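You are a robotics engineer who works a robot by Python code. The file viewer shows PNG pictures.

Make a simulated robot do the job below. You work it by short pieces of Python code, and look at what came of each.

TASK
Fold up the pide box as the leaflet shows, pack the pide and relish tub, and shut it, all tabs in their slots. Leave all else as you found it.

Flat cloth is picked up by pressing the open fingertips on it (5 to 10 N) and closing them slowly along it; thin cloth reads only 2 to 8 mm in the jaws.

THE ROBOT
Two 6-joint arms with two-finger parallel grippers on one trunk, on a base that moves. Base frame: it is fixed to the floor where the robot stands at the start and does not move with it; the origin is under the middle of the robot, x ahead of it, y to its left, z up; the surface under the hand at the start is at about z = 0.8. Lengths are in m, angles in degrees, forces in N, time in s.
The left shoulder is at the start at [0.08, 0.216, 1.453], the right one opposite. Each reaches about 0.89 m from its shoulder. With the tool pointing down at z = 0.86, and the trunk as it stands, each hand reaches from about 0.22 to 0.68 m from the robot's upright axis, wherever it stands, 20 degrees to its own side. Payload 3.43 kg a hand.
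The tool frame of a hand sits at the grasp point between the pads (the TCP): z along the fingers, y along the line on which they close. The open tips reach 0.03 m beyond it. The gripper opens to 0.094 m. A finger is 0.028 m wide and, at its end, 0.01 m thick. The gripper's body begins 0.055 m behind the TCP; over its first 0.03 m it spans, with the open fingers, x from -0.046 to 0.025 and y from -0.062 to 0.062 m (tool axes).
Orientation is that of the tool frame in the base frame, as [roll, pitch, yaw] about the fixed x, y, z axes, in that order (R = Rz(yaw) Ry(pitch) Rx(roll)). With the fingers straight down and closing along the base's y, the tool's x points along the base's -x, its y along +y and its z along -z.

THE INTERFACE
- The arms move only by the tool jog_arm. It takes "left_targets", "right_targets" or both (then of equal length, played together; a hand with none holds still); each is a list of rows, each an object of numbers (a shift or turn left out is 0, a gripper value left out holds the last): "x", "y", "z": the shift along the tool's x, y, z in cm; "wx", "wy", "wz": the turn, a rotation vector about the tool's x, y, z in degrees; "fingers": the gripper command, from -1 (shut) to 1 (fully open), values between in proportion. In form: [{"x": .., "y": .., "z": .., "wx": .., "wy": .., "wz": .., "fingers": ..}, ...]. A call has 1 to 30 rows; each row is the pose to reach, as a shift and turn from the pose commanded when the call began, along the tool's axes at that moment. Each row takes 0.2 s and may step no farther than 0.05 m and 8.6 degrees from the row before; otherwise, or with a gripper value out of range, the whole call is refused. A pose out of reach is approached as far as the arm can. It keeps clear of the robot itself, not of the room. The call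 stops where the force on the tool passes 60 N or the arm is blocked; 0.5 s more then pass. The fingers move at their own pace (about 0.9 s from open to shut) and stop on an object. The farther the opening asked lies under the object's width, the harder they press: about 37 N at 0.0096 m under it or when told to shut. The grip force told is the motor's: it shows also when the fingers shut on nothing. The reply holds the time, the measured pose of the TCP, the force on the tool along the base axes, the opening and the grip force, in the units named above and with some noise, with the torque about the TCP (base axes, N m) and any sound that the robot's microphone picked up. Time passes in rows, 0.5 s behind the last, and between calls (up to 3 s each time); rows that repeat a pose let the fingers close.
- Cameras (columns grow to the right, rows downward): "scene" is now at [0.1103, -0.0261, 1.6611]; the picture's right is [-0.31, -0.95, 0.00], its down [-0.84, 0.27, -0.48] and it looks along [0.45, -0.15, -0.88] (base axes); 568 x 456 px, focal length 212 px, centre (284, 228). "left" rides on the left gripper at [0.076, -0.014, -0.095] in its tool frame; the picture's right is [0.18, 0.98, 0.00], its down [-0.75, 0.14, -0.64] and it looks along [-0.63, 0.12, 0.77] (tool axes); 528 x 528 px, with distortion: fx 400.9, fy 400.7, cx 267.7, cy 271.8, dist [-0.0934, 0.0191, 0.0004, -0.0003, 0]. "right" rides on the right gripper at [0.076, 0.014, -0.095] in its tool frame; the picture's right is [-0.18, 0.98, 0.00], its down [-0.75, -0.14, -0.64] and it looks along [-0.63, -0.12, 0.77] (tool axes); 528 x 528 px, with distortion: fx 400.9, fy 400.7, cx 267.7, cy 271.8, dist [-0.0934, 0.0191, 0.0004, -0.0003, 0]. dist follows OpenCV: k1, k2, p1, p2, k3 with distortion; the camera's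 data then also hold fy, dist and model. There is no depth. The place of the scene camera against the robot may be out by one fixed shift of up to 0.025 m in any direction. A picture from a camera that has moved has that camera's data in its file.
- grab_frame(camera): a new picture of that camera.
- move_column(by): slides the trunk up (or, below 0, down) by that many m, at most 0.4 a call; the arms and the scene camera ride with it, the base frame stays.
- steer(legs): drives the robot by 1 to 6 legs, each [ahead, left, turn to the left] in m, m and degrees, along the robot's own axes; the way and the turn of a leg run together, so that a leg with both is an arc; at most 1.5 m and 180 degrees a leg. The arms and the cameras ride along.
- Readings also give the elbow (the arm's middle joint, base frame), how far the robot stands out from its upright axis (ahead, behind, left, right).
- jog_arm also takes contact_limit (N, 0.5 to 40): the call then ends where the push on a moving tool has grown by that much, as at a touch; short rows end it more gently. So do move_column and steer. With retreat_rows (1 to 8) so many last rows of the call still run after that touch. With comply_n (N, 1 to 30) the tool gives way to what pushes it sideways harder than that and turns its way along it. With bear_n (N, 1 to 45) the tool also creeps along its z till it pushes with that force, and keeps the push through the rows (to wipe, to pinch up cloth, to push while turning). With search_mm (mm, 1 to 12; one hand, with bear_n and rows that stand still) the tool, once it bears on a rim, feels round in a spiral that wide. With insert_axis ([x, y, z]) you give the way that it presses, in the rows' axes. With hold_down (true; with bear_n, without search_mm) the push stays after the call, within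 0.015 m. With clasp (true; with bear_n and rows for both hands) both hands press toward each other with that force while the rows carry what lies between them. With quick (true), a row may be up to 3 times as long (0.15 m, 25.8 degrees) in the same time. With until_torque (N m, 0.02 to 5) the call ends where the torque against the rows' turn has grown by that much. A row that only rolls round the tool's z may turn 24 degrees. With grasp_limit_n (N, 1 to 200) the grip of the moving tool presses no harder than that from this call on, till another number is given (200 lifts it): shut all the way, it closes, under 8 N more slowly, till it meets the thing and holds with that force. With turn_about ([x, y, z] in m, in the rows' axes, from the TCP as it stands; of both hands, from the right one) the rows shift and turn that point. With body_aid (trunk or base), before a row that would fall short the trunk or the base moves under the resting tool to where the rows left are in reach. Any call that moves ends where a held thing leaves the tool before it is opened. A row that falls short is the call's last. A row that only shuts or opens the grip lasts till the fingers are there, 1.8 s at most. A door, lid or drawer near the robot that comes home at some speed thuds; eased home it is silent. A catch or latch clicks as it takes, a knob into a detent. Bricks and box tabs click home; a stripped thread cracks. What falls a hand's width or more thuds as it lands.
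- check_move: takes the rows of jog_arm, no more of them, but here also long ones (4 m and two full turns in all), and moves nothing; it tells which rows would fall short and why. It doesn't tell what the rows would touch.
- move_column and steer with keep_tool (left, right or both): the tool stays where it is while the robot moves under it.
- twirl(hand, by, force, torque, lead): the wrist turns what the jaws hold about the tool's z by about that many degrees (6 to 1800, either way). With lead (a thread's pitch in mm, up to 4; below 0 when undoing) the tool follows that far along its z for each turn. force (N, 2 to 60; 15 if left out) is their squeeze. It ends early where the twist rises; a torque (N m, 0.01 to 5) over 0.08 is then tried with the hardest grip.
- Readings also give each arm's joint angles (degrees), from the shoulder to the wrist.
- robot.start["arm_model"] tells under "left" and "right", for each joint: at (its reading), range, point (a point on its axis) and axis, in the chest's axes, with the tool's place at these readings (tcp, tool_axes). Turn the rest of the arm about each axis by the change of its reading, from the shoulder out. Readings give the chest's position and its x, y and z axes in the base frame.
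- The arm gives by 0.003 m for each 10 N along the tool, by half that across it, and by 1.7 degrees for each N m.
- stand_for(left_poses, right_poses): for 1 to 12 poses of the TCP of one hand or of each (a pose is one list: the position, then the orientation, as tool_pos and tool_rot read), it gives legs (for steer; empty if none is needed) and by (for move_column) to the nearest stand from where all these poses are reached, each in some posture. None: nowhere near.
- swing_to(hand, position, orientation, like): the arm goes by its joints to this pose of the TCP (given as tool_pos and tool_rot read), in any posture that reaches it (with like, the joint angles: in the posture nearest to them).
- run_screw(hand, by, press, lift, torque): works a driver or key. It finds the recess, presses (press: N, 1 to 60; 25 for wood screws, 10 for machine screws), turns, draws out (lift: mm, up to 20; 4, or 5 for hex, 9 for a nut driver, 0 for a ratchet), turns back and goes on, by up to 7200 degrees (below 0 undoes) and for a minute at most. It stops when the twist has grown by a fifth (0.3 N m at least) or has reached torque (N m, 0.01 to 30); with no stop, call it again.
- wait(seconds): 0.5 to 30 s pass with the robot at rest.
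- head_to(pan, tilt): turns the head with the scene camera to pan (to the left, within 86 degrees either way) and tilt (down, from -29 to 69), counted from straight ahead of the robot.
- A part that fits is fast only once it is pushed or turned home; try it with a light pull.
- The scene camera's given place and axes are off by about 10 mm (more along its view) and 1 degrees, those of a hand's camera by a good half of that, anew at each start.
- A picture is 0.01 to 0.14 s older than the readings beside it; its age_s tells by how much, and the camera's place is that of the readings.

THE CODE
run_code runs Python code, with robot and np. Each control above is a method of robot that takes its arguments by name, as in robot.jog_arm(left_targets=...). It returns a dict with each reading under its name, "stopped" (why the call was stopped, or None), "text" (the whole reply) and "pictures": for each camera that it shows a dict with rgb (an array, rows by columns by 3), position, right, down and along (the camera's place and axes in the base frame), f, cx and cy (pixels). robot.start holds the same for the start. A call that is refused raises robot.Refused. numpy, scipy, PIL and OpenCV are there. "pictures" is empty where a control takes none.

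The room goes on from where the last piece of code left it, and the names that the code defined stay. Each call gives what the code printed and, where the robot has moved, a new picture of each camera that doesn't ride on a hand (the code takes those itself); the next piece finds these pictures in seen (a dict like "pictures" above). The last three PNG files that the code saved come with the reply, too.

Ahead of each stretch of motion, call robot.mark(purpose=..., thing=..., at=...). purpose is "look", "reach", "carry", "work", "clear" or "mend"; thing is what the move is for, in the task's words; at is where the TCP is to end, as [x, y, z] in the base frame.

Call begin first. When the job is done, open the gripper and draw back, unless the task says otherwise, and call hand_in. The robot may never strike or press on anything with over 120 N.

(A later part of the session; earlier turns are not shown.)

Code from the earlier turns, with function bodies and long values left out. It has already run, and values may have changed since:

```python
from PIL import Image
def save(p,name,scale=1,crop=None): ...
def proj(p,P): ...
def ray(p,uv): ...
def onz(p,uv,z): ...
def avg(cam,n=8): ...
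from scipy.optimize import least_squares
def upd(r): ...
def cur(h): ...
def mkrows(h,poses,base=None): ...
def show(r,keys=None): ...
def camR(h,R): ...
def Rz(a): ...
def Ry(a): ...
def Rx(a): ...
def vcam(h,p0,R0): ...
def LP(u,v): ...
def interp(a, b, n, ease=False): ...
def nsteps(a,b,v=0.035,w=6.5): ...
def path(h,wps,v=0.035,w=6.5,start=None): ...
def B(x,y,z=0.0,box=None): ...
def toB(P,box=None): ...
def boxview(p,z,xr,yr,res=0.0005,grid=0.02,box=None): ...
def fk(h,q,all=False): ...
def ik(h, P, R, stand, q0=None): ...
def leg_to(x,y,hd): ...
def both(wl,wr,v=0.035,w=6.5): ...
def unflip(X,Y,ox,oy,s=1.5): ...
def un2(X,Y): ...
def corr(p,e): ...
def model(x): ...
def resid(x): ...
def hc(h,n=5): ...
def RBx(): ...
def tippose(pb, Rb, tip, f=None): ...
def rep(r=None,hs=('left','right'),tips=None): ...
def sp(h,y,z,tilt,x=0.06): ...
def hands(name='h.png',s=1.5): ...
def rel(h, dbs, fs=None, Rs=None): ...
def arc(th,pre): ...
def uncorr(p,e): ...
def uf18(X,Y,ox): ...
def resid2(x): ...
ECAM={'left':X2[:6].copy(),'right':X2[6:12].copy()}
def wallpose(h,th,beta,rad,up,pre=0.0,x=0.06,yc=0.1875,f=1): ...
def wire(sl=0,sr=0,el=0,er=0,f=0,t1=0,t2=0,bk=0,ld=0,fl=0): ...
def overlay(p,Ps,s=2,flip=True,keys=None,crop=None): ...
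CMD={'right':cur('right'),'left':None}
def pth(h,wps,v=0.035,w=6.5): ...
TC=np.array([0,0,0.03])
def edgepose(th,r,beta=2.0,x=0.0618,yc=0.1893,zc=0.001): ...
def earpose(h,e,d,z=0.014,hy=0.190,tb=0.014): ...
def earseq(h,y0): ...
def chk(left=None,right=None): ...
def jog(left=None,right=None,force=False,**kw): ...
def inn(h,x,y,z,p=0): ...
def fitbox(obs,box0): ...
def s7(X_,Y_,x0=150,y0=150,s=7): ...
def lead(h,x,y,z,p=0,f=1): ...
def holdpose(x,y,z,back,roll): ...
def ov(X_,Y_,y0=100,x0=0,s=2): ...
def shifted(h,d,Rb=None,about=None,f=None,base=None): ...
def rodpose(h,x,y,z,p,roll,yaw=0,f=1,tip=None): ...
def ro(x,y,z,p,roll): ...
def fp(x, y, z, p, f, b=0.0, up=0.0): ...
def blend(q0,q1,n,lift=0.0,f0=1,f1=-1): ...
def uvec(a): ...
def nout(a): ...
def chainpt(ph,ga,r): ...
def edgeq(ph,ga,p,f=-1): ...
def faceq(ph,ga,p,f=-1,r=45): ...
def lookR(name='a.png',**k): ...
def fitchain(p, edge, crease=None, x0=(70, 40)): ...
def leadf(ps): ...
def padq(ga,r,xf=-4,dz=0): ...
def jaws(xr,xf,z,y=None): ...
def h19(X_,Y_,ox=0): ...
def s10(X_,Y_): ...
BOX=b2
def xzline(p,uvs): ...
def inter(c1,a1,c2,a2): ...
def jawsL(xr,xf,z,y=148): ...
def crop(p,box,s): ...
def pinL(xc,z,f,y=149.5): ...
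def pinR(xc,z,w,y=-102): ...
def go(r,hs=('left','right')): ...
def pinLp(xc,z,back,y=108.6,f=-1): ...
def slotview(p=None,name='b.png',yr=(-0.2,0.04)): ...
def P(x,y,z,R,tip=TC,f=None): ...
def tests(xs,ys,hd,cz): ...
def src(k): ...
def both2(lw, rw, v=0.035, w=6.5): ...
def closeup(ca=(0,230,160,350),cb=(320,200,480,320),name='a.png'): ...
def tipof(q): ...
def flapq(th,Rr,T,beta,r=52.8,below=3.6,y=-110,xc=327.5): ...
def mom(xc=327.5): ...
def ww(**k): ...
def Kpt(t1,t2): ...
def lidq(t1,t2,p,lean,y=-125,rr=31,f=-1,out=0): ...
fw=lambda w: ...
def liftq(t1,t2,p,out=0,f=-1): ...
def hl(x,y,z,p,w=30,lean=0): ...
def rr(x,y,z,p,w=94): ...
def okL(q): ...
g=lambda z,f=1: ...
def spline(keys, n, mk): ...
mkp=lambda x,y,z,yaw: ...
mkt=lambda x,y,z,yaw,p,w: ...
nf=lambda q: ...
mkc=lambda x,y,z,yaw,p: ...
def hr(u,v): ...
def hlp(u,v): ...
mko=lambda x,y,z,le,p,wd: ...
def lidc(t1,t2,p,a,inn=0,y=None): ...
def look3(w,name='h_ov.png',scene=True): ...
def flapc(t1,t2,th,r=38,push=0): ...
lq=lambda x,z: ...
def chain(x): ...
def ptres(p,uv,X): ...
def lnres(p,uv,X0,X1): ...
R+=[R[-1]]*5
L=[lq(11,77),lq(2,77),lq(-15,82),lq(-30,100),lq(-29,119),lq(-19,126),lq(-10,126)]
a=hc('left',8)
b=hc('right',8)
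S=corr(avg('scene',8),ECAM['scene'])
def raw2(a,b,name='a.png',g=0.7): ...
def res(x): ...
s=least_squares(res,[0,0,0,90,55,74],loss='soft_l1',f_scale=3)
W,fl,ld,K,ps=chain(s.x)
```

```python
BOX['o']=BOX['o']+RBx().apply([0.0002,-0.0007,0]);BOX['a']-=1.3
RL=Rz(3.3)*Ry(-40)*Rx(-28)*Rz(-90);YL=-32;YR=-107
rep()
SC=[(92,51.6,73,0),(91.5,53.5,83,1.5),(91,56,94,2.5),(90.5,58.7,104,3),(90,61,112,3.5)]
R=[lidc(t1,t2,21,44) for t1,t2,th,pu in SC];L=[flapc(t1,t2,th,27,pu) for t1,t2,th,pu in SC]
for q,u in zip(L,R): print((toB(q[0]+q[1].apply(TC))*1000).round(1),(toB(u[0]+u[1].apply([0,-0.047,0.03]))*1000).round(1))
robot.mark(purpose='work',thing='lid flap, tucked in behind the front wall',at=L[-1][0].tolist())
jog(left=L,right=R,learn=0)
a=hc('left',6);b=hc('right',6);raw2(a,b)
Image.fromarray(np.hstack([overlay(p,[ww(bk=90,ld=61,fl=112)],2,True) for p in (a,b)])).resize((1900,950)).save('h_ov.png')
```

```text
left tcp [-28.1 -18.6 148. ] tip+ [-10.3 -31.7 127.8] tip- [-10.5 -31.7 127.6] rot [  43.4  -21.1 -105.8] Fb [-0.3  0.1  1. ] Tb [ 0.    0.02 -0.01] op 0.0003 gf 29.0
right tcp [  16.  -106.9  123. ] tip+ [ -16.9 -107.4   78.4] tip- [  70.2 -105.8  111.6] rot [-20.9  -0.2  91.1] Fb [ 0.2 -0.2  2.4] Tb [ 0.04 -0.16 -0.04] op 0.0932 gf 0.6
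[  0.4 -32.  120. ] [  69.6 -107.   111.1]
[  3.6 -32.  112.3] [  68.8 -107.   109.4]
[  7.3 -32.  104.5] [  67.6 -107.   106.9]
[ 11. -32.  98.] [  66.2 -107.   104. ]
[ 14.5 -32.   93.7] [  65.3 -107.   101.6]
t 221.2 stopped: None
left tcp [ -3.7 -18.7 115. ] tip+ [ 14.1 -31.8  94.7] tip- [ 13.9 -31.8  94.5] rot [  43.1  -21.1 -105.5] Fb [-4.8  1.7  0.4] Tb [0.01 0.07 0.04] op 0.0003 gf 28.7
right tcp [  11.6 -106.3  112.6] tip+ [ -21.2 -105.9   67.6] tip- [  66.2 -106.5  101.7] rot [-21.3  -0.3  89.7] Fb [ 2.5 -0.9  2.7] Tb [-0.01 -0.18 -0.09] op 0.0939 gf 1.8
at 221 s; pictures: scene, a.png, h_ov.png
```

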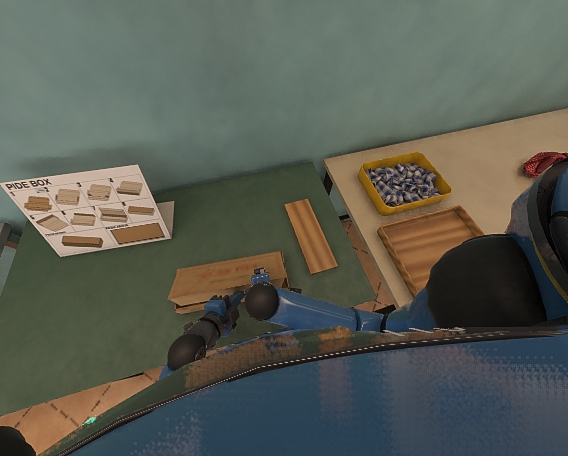

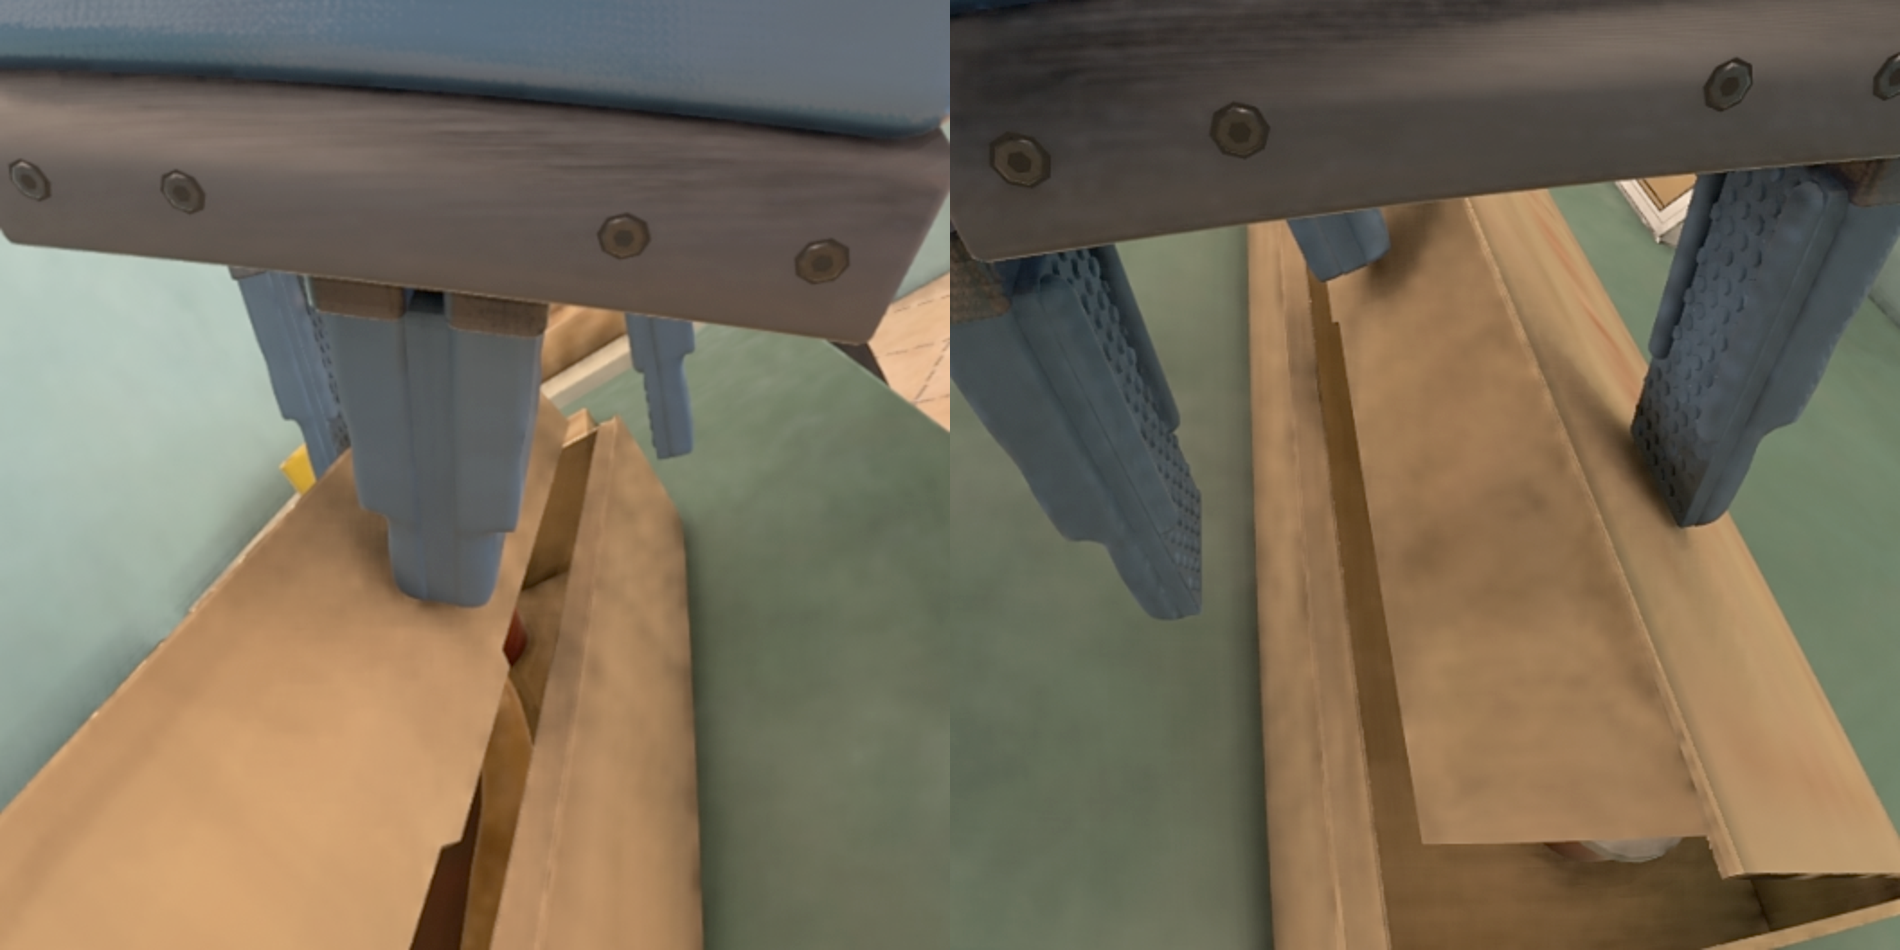

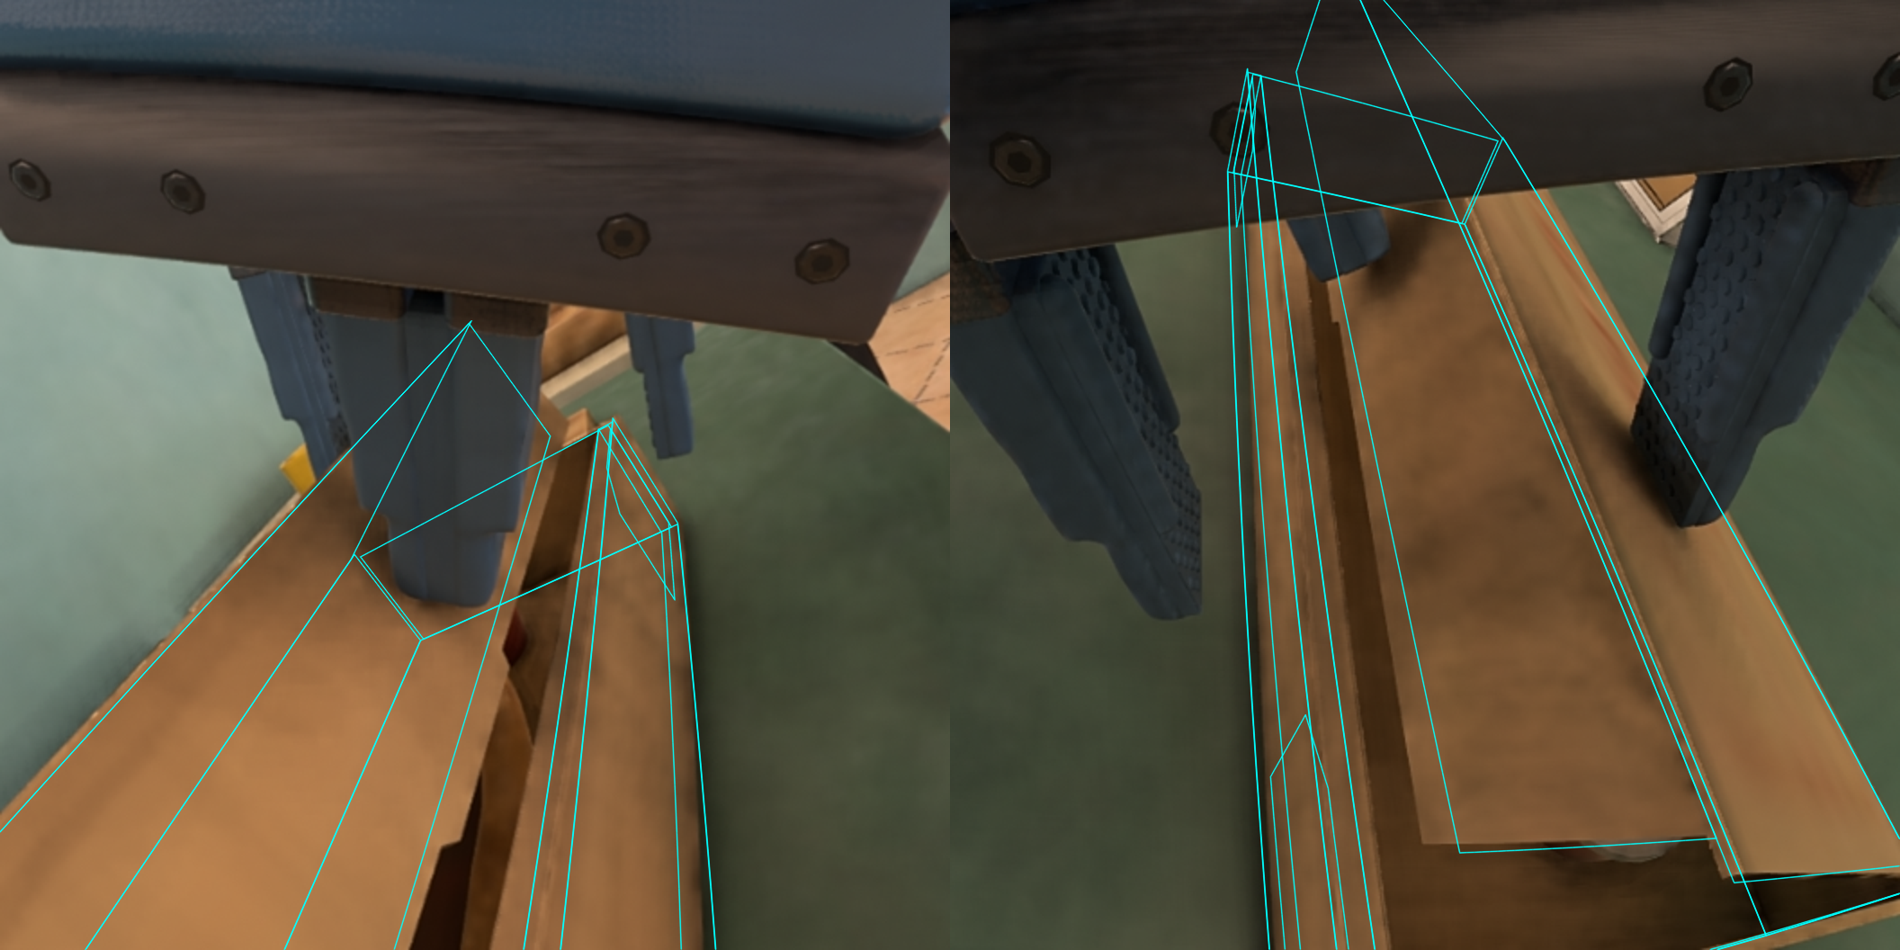

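```python
def res(x):
    W,fl,ld,K,ps=chain(x);o=[]
    o+=list(ptres(b,hr(1423,843),fl(53,-165)))+list(ptres(b,hr(1706,836),fl(1,-178)))+list(ptres(b,hr(1732,877),ld(0,-182.7,0)))+list(ptres(b,hr(1338,322),fl(53,-28)))
    for uv in [(1310,290),(1391,945)]: o+=lnres(b,hr(*uv),W((7.6,57),-100),W((7.6,57),100))
    for uv in [(1249,240),(1274,940)]: o+=lnres(b,hr(*uv),W((-1.3,0),-100),W((-1.3,0),100))
    for uv in [(596,440),(493,945)]: o+=lnres(a,hlp(*uv),W((7.6,57),-100),W((7.6,57),100))
    for uv in [(686,540),(703,945)]: o+=lnres(a,hlp(*uv),W((-1.3,0),-100),W((-1.3,0),100))
    for uv in [(0,815),(350,448)]: o+=lnres(a,hlp(*uv),fl(0,-100),fl(0,100))
    o+=list(ptres(a,hlp(568,421),fl(53,-165)))+list(ptres(a,hlp(503,651),fl(53,-28)))+list(ptres(a,hlp(441,848),fl(53,28)))
    return np.array(o)
s=least_squares(res,[0,0,0,90,61,108],loss='soft_l1',f_scale=3);print(s.x.round(1),s.fun.round(1))
W,fl,ld,K,ps=chain(s.x)
for nm,X in [('K',ld(0,-30,0)),('edge',fl(53,-30)),('tab',fl(55.6,-20)),('wall in top',W((7.6,57),-30))]: print(nm,(toB(X)*1000).round(1))
# the same without the model: crossing the two cameras' planes through each edge
def plane(p,uv0,uv1):
    d=[np.ravel(ray(p,u)[-1] if isinstance(ray(p,u),tuple) else ray(p,u)) for u in (uv0,uv1)];n=np.cross(d[0],d[1]);return n/np.linalg.norm(n),p['position']
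print(toB(a['position'])*1000,toB(b['position'])*1000)
for nm,u0,u1 in [('edge',(1338,322),(1423,843)),('wall',(1310,290),(1391,945))]:
    for z in (57,64,70):
        print(nm,z,[(toB(onz(b,hr(*u),BOX['o'][2]+z/1000))*1000).round(1).ravel()[:2] for u in (u0,u1)])
```

```text
[  4.4   0.8  -0.8  92.4  58.4 104.2] [  2.8  -4.7   1.2  -0.2  -1.4  -0.2   4.8   0.1   3.7  -0.9   5.    1.1  -3.1  -0.8  -3.7   0.4   0.2  -1.2   1.4  -0.5   1.1   2.6   4.6 -16.7]
K [ 28.  -29.6 122.2]
edge [ 13.1 -29.4  71.3]
tab [ 12.5 -19.4  68.8]
wall in top [ 11.6 -29.3  57. ]
[-58.7911  96.2614 141.7245] [ -37.4971 -188.6334  190.3675]
edge 57 [array([22.1, -7.4]), array([  18.5, -160.1])]
edge 64 [array([ 19. , -16.9]), array([  15.5, -161.6])]
edge 70 [array([ 16.3, -25. ]), array([  13. , -162.9])]
wall 57 [array([14.4,  7.6]), array([   9.3, -175.6])]
wall 64 [array([11.7, -2.7]), array([   6.8, -176.3])]
wall 70 [array([  9.4, -11.6]), array([   4.7, -176.9])]
at 221 s; pictures: none, as the robot has not moved
```

```python
BOX['o']=BOX['o']+RBx().apply([0.0044,0.0008,0]);BOX['a']-=0.8
RL=Rz(4.1)*Ry(-40)*Rx(-28)*Rz(-90);YL=-32.5;YR=-107
R=[lidc(93,lam-93,21,44) for lam in (152,154.3,156.6,158.8,161)]
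L=[lq(*c) for c in [(12.5,91),(12.5,86.5),(11.7,82),(10.2,77.8),(8.3,73.8)]]
for q,u in zip(L,R): print((toB(q[0]+q[1].apply(TC))*1000).round(1),(toB(u[0]+u[1].apply([0,-0.047,0.03]))*1000).round(1))
jog(left=L,right=R,learn=0)
a=hc('left',6);b=hc('right',6);raw2(a,b)
Image.fromarray(np.hstack([overlay(p,[ww(bk=92.5,ld=68,fl=108)],2,True) for p in (a,b)])).resize((1900,950)).save('h_ov.png')
```

```text
[ 12.5 -32.5  91. ] [  61.6 -107.   100.2]
[ 12.5 -32.5  86.5] [  59.9 -107.    97.1]
[ 11.7 -32.5  82. ] [  58.4 -107.    93.9]
[ 10.2 -32.5  77.8] [  57.  -107.    90.7]
[  8.3 -32.5  73.8] [  55.8 -107.    87.6]
t 222.6 stopped: None
left tcp [ -9.3 -20.6  95.1] tip+ [  8.7 -33.5  74.8] tip- [  8.4 -33.5  74.6] rot [  43.2  -21.1 -104.9] Fb [-0.6 -0.9  0.2] Tb [-0.01 -0.02  0.02] op 0.0003 gf 29.1
right tcp [   1.1 -105.8  100.1] tip+ [ -31.5 -105.4   55.2] tip- [  55.5 -105.5   89.1] rot [-21.3  -0.6  90.1] Fb [2.3 1.6 3.7] Tb [ 0.02 -0.25  0.01] op 0.0934 gf 1.9
at 223 s; pictures: scene, a.png, h_ov.png
```

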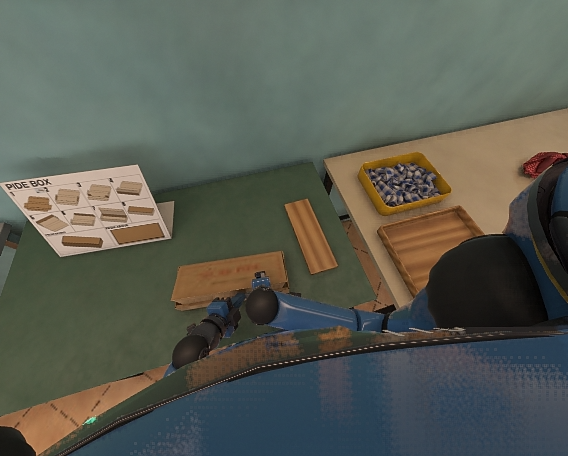

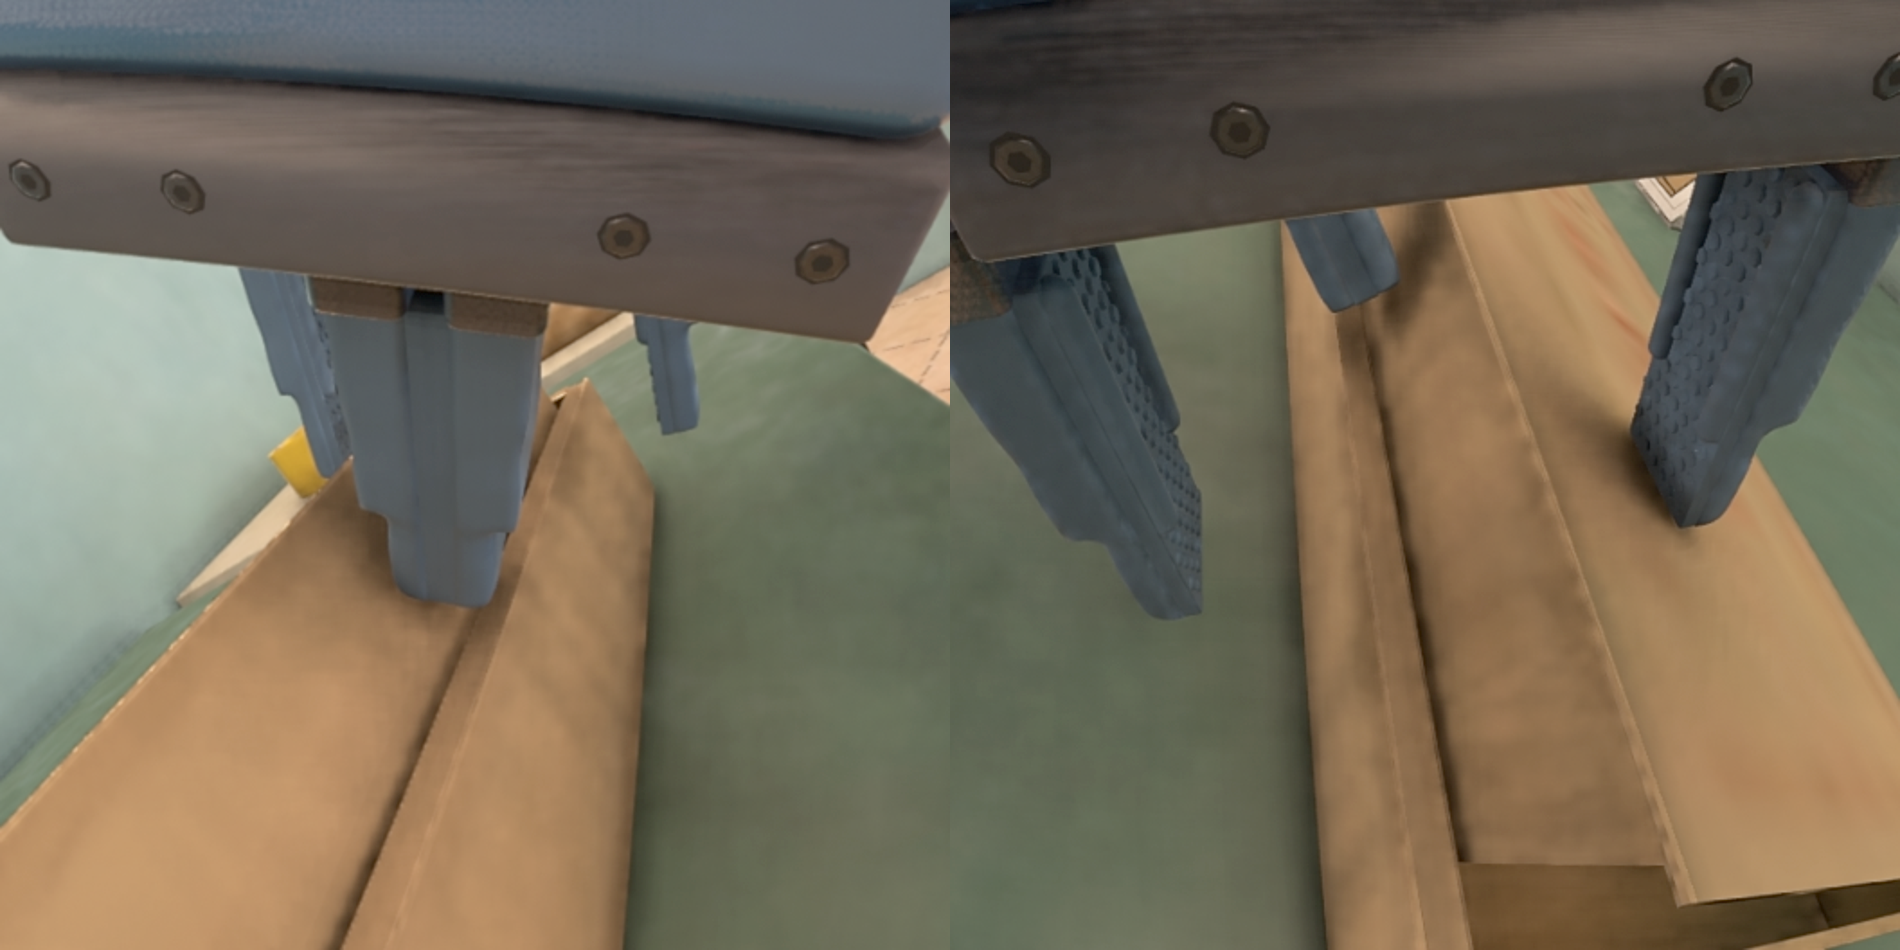

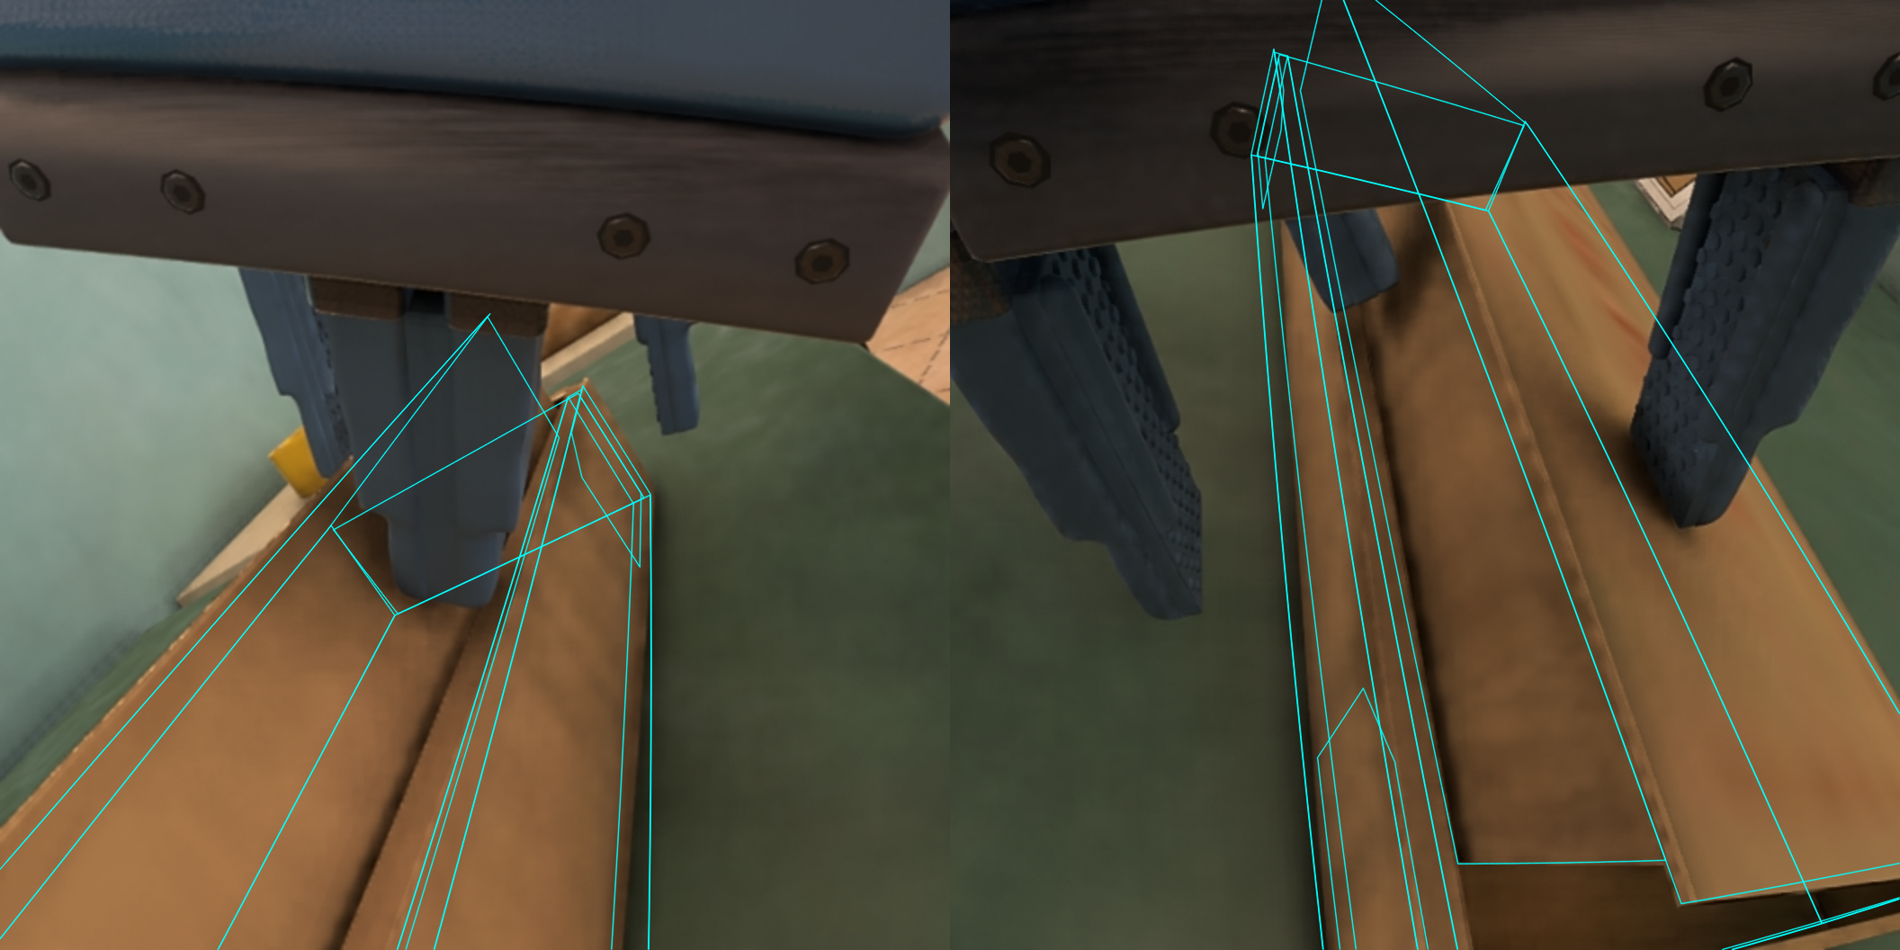

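```python
piv=B(0,-0.15,0);BOX['a']-=2.0;BOX['o']=piv+RBx().apply([0,0.15,0])
rep();RL=Rz(6.1)*Ry(-40)*Rx(-28)*Rz(-90);YL=-33;YR=-104
def lidc2(t1,lam,p,a,dz=0):
    q=lidc(t1,lam-t1,p,a);return (q[0]+[0,0,dz/1000],RBx()*Rz(2)*RBx().inv()*q[1] if False else q[1],None)
R=[lidc2(93,162,21,43.5),lidc2(92.5,166,20.5,43),lidc2(92,170.5,20,43),lidc2(91.5,174.5,19.5,43),lidc2(91,177.5,19,43),lidc2(91,180,19,43),lidc2(91,180,19,43,-2.5),lidc2(91,180,19,43,-5)]
L=[lq(-5,78),lq(-13,83),lq(-16,86)];L+=[L[-1]]*5
for u in R: print((toB(u[0]+u[1].apply([0,-0.047,0.03]))*1000).round(1))
robot.mark(purpose='work',thing='pide box lid, pressed shut',at=R[-1][0].tolist())
jog(left=L,right=R,learn=0)
a=hc('left',6);b=hc('right',6);raw2(a,b)
```

```text
left tcp [-13.8 -21.   95.1] tip+ [  4.6 -33.2  74.8] tip- [  4.4 -33.3  74.6] rot [  43.2  -21.1 -102.9] Fb [-0.6 -0.9  0.2] Tb [-0.01 -0.02  0.02] op 0.0003 gf 29.1
right tcp [  -0.4 -105.7  100.1] tip+ [ -33.1 -106.5   55.2] tip- [  53.9 -103.6   89.1] rot [-21.3  -0.6  92.1] Fb [2.2 1.7 3.7] Tb [ 0.03 -0.25  0.01] op 0.0934 gf 1.9
[  54.8 -104.    86.3]
[  53.  -104.    80.5]
[  52.  -104.    73.6]
[  51.6 -104.    67.5]
[  51.7 -104.    62.8]
[  51.5 -104.    58.9]
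[  51.5 -104.    56.4]
[  51.5 -104.    53.9]
t 224.4 stopped: None
left tcp [-34.4 -22.1 108.4] tip+ [-16.  -34.3  88.1] tip- [-16.2 -34.3  87.9] rot [  43.3  -21.  -102.9] Fb [ 0.3 -1.2  0.4] Tb [-0.04  0.01  0.02] op 0.0003 gf 28.9
right tcp [  -2.6 -102.1   70.1] tip+ [ -36.5 -101.7   26.2] tip- [  51.4 -102.3   57.5] rot [-19.6  -0.3  89.7] Fb [-1.  -0.4  7.5] Tb [-0.07 -0.39 -0.07] op 0.0933 gf 0.6
  > heard: click
at 224 s; pictures: scene, a.png
```

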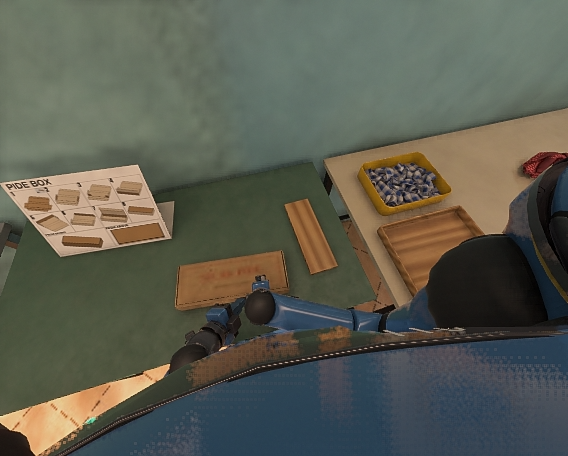

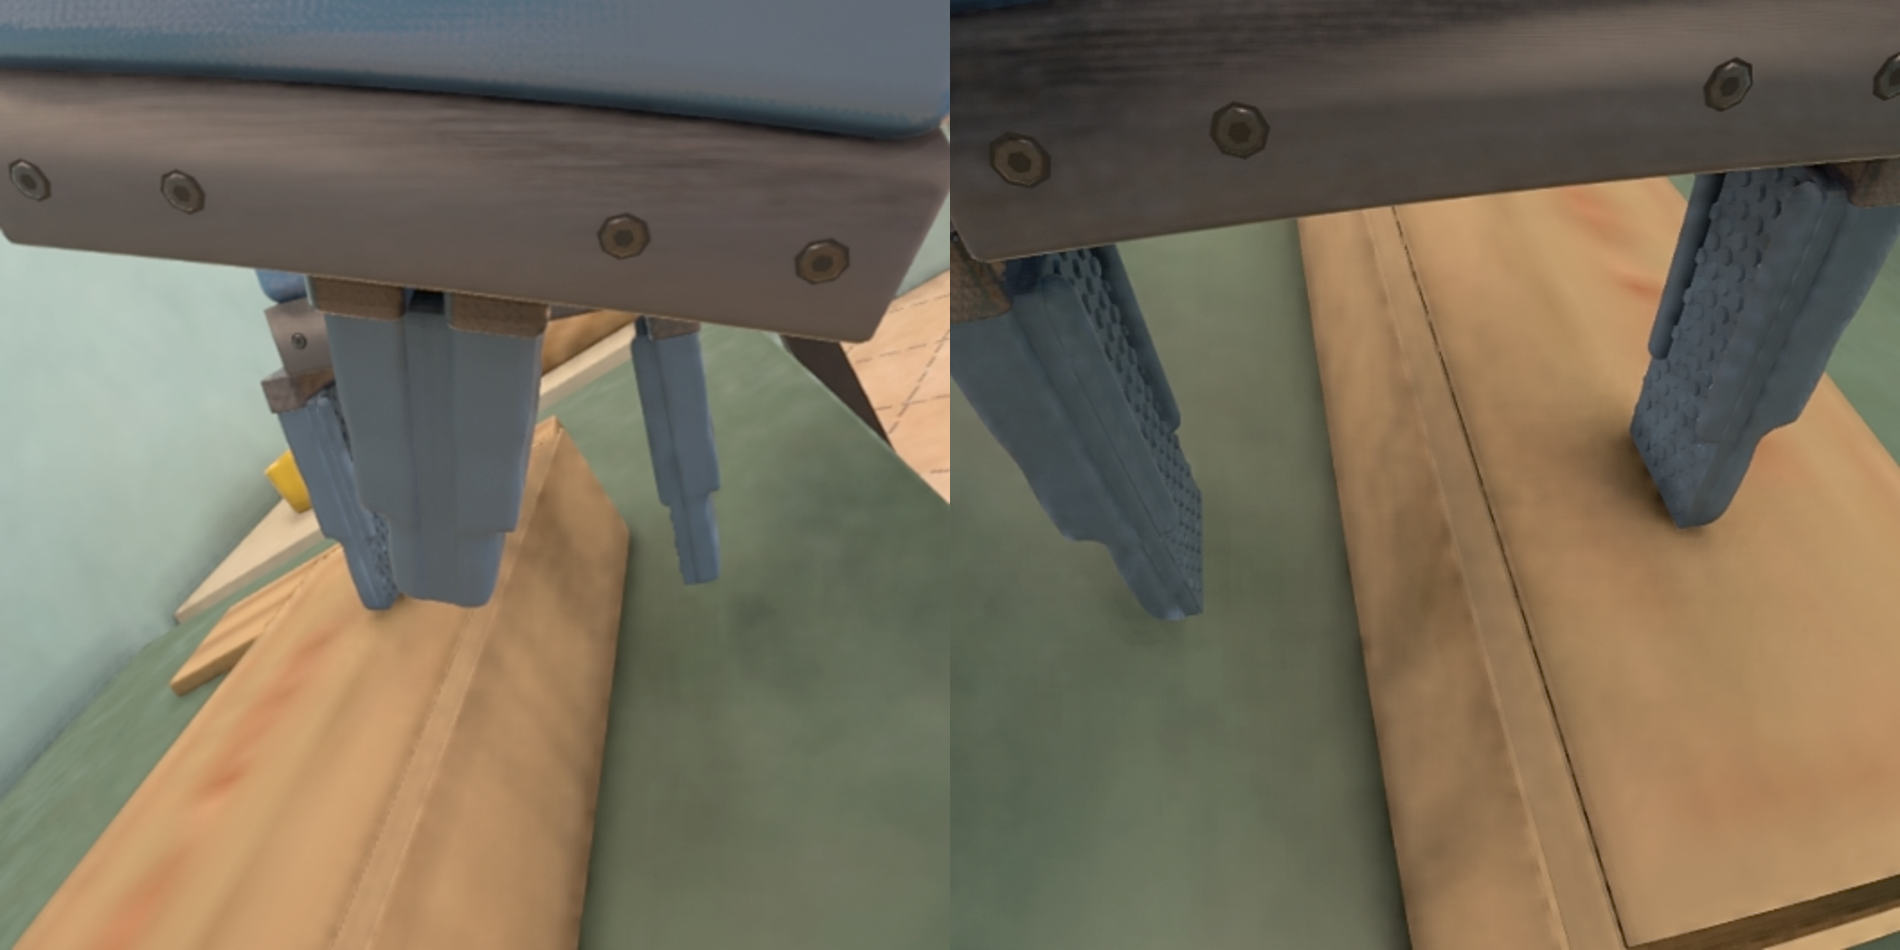

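```python
robot.mark(purpose='clear',thing='pide box',at=fp(60,-135,165,20,1)[0].tolist())
jog(right=[fp(51.5,-104,61,19,1),fp(52,-104,74,19,1),fp(53,-106,95,19,1)],learn=0)
a=hc('left',6);b=hc('right',6);raw2(a,b)
```

```text
t 225.5 stopped: None
left tcp [-33.9 -21.8 108.2] tip+ [-15.5 -34.1  87.9] tip- [-15.7 -34.1  87.7] rot [  43.3  -21.1 -102.9] Fb [-0.9 -0.7  0.1] Tb [-0.03  0.   -0.01] op 0.0003 gf 28.9
right tcp [  -0.8 -104.   108.8] tip+ [ -35.1 -103.6   65.2] tip- [  53.2 -104.    95.6] rot [-19.   -0.5  89.9] Fb [ 0.2 -0.   0.9] Tb [0.02 0.03 0.  ] op 0.0934 gf 0.1
at 225 s; pictures: scene, a.png
```

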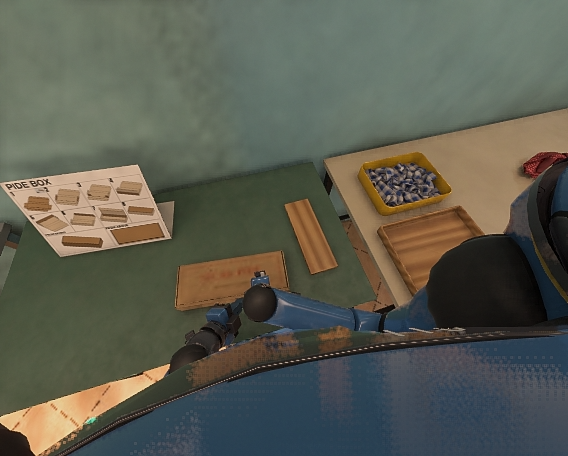

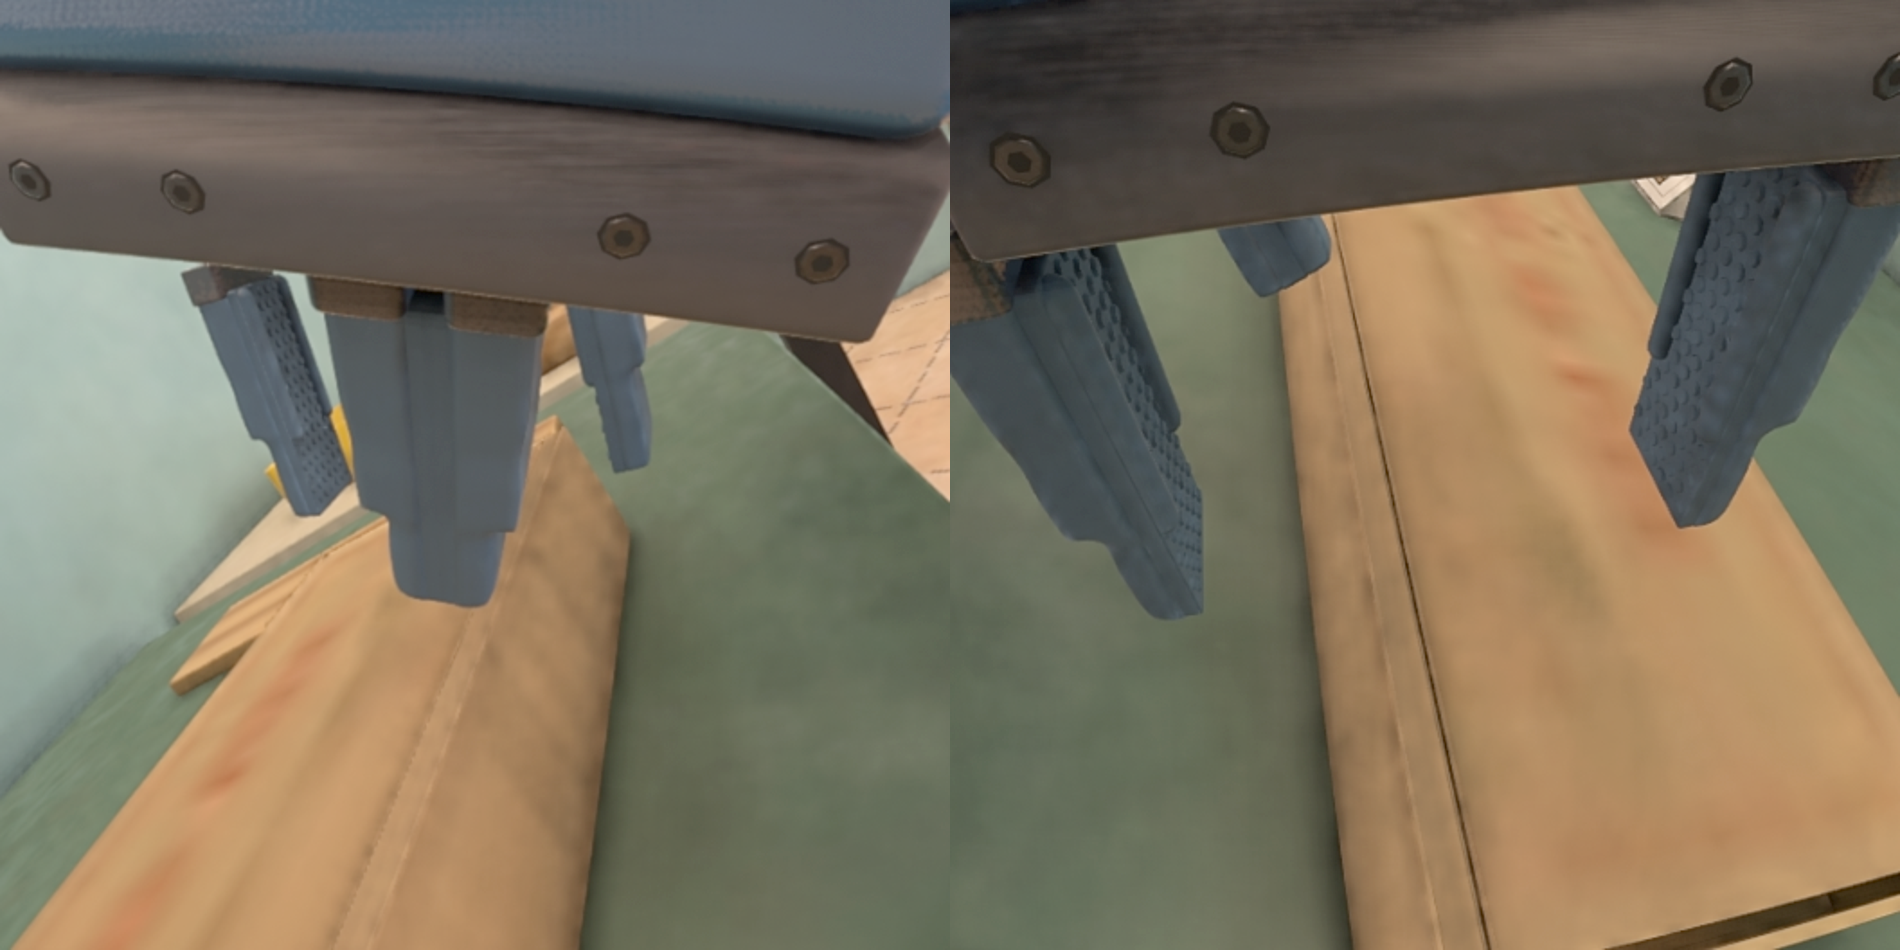

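```python
qL=P(10,25,175,RL,f=1);qR_=fp(65,-235,185,25,1)
L=interp((CMD['left'][0],CMD['left'][1],-1),qL,6,ease=True);R=interp((CMD['right'][0],CMD['right'][1],1),qR_,6,ease=True)
t=chk(L,R);print(t)
if 'every row' in t:
    robot.mark(purpose='clear',thing='pide box',at=qR_[0].tolist())
    jog(left=L,right=R,learn=0)
a=hc('left',6);b=hc('right',6);raw2(a,b)
S=corr(avg('scene',8),ECAM['scene']);save(S,'s.png',3)
```

```text
right hand would fall short: row 6 (row 6: joint 3 at its end (1 is at the shoulder); short by 0.019 m and 1.0 degrees; the last pose is in reach with the trunk moved by 0.05 m; with body_aid the robot looks for a place from which the rows are in reach)
at 225 s; pictures: scene, a.png, s.png
```

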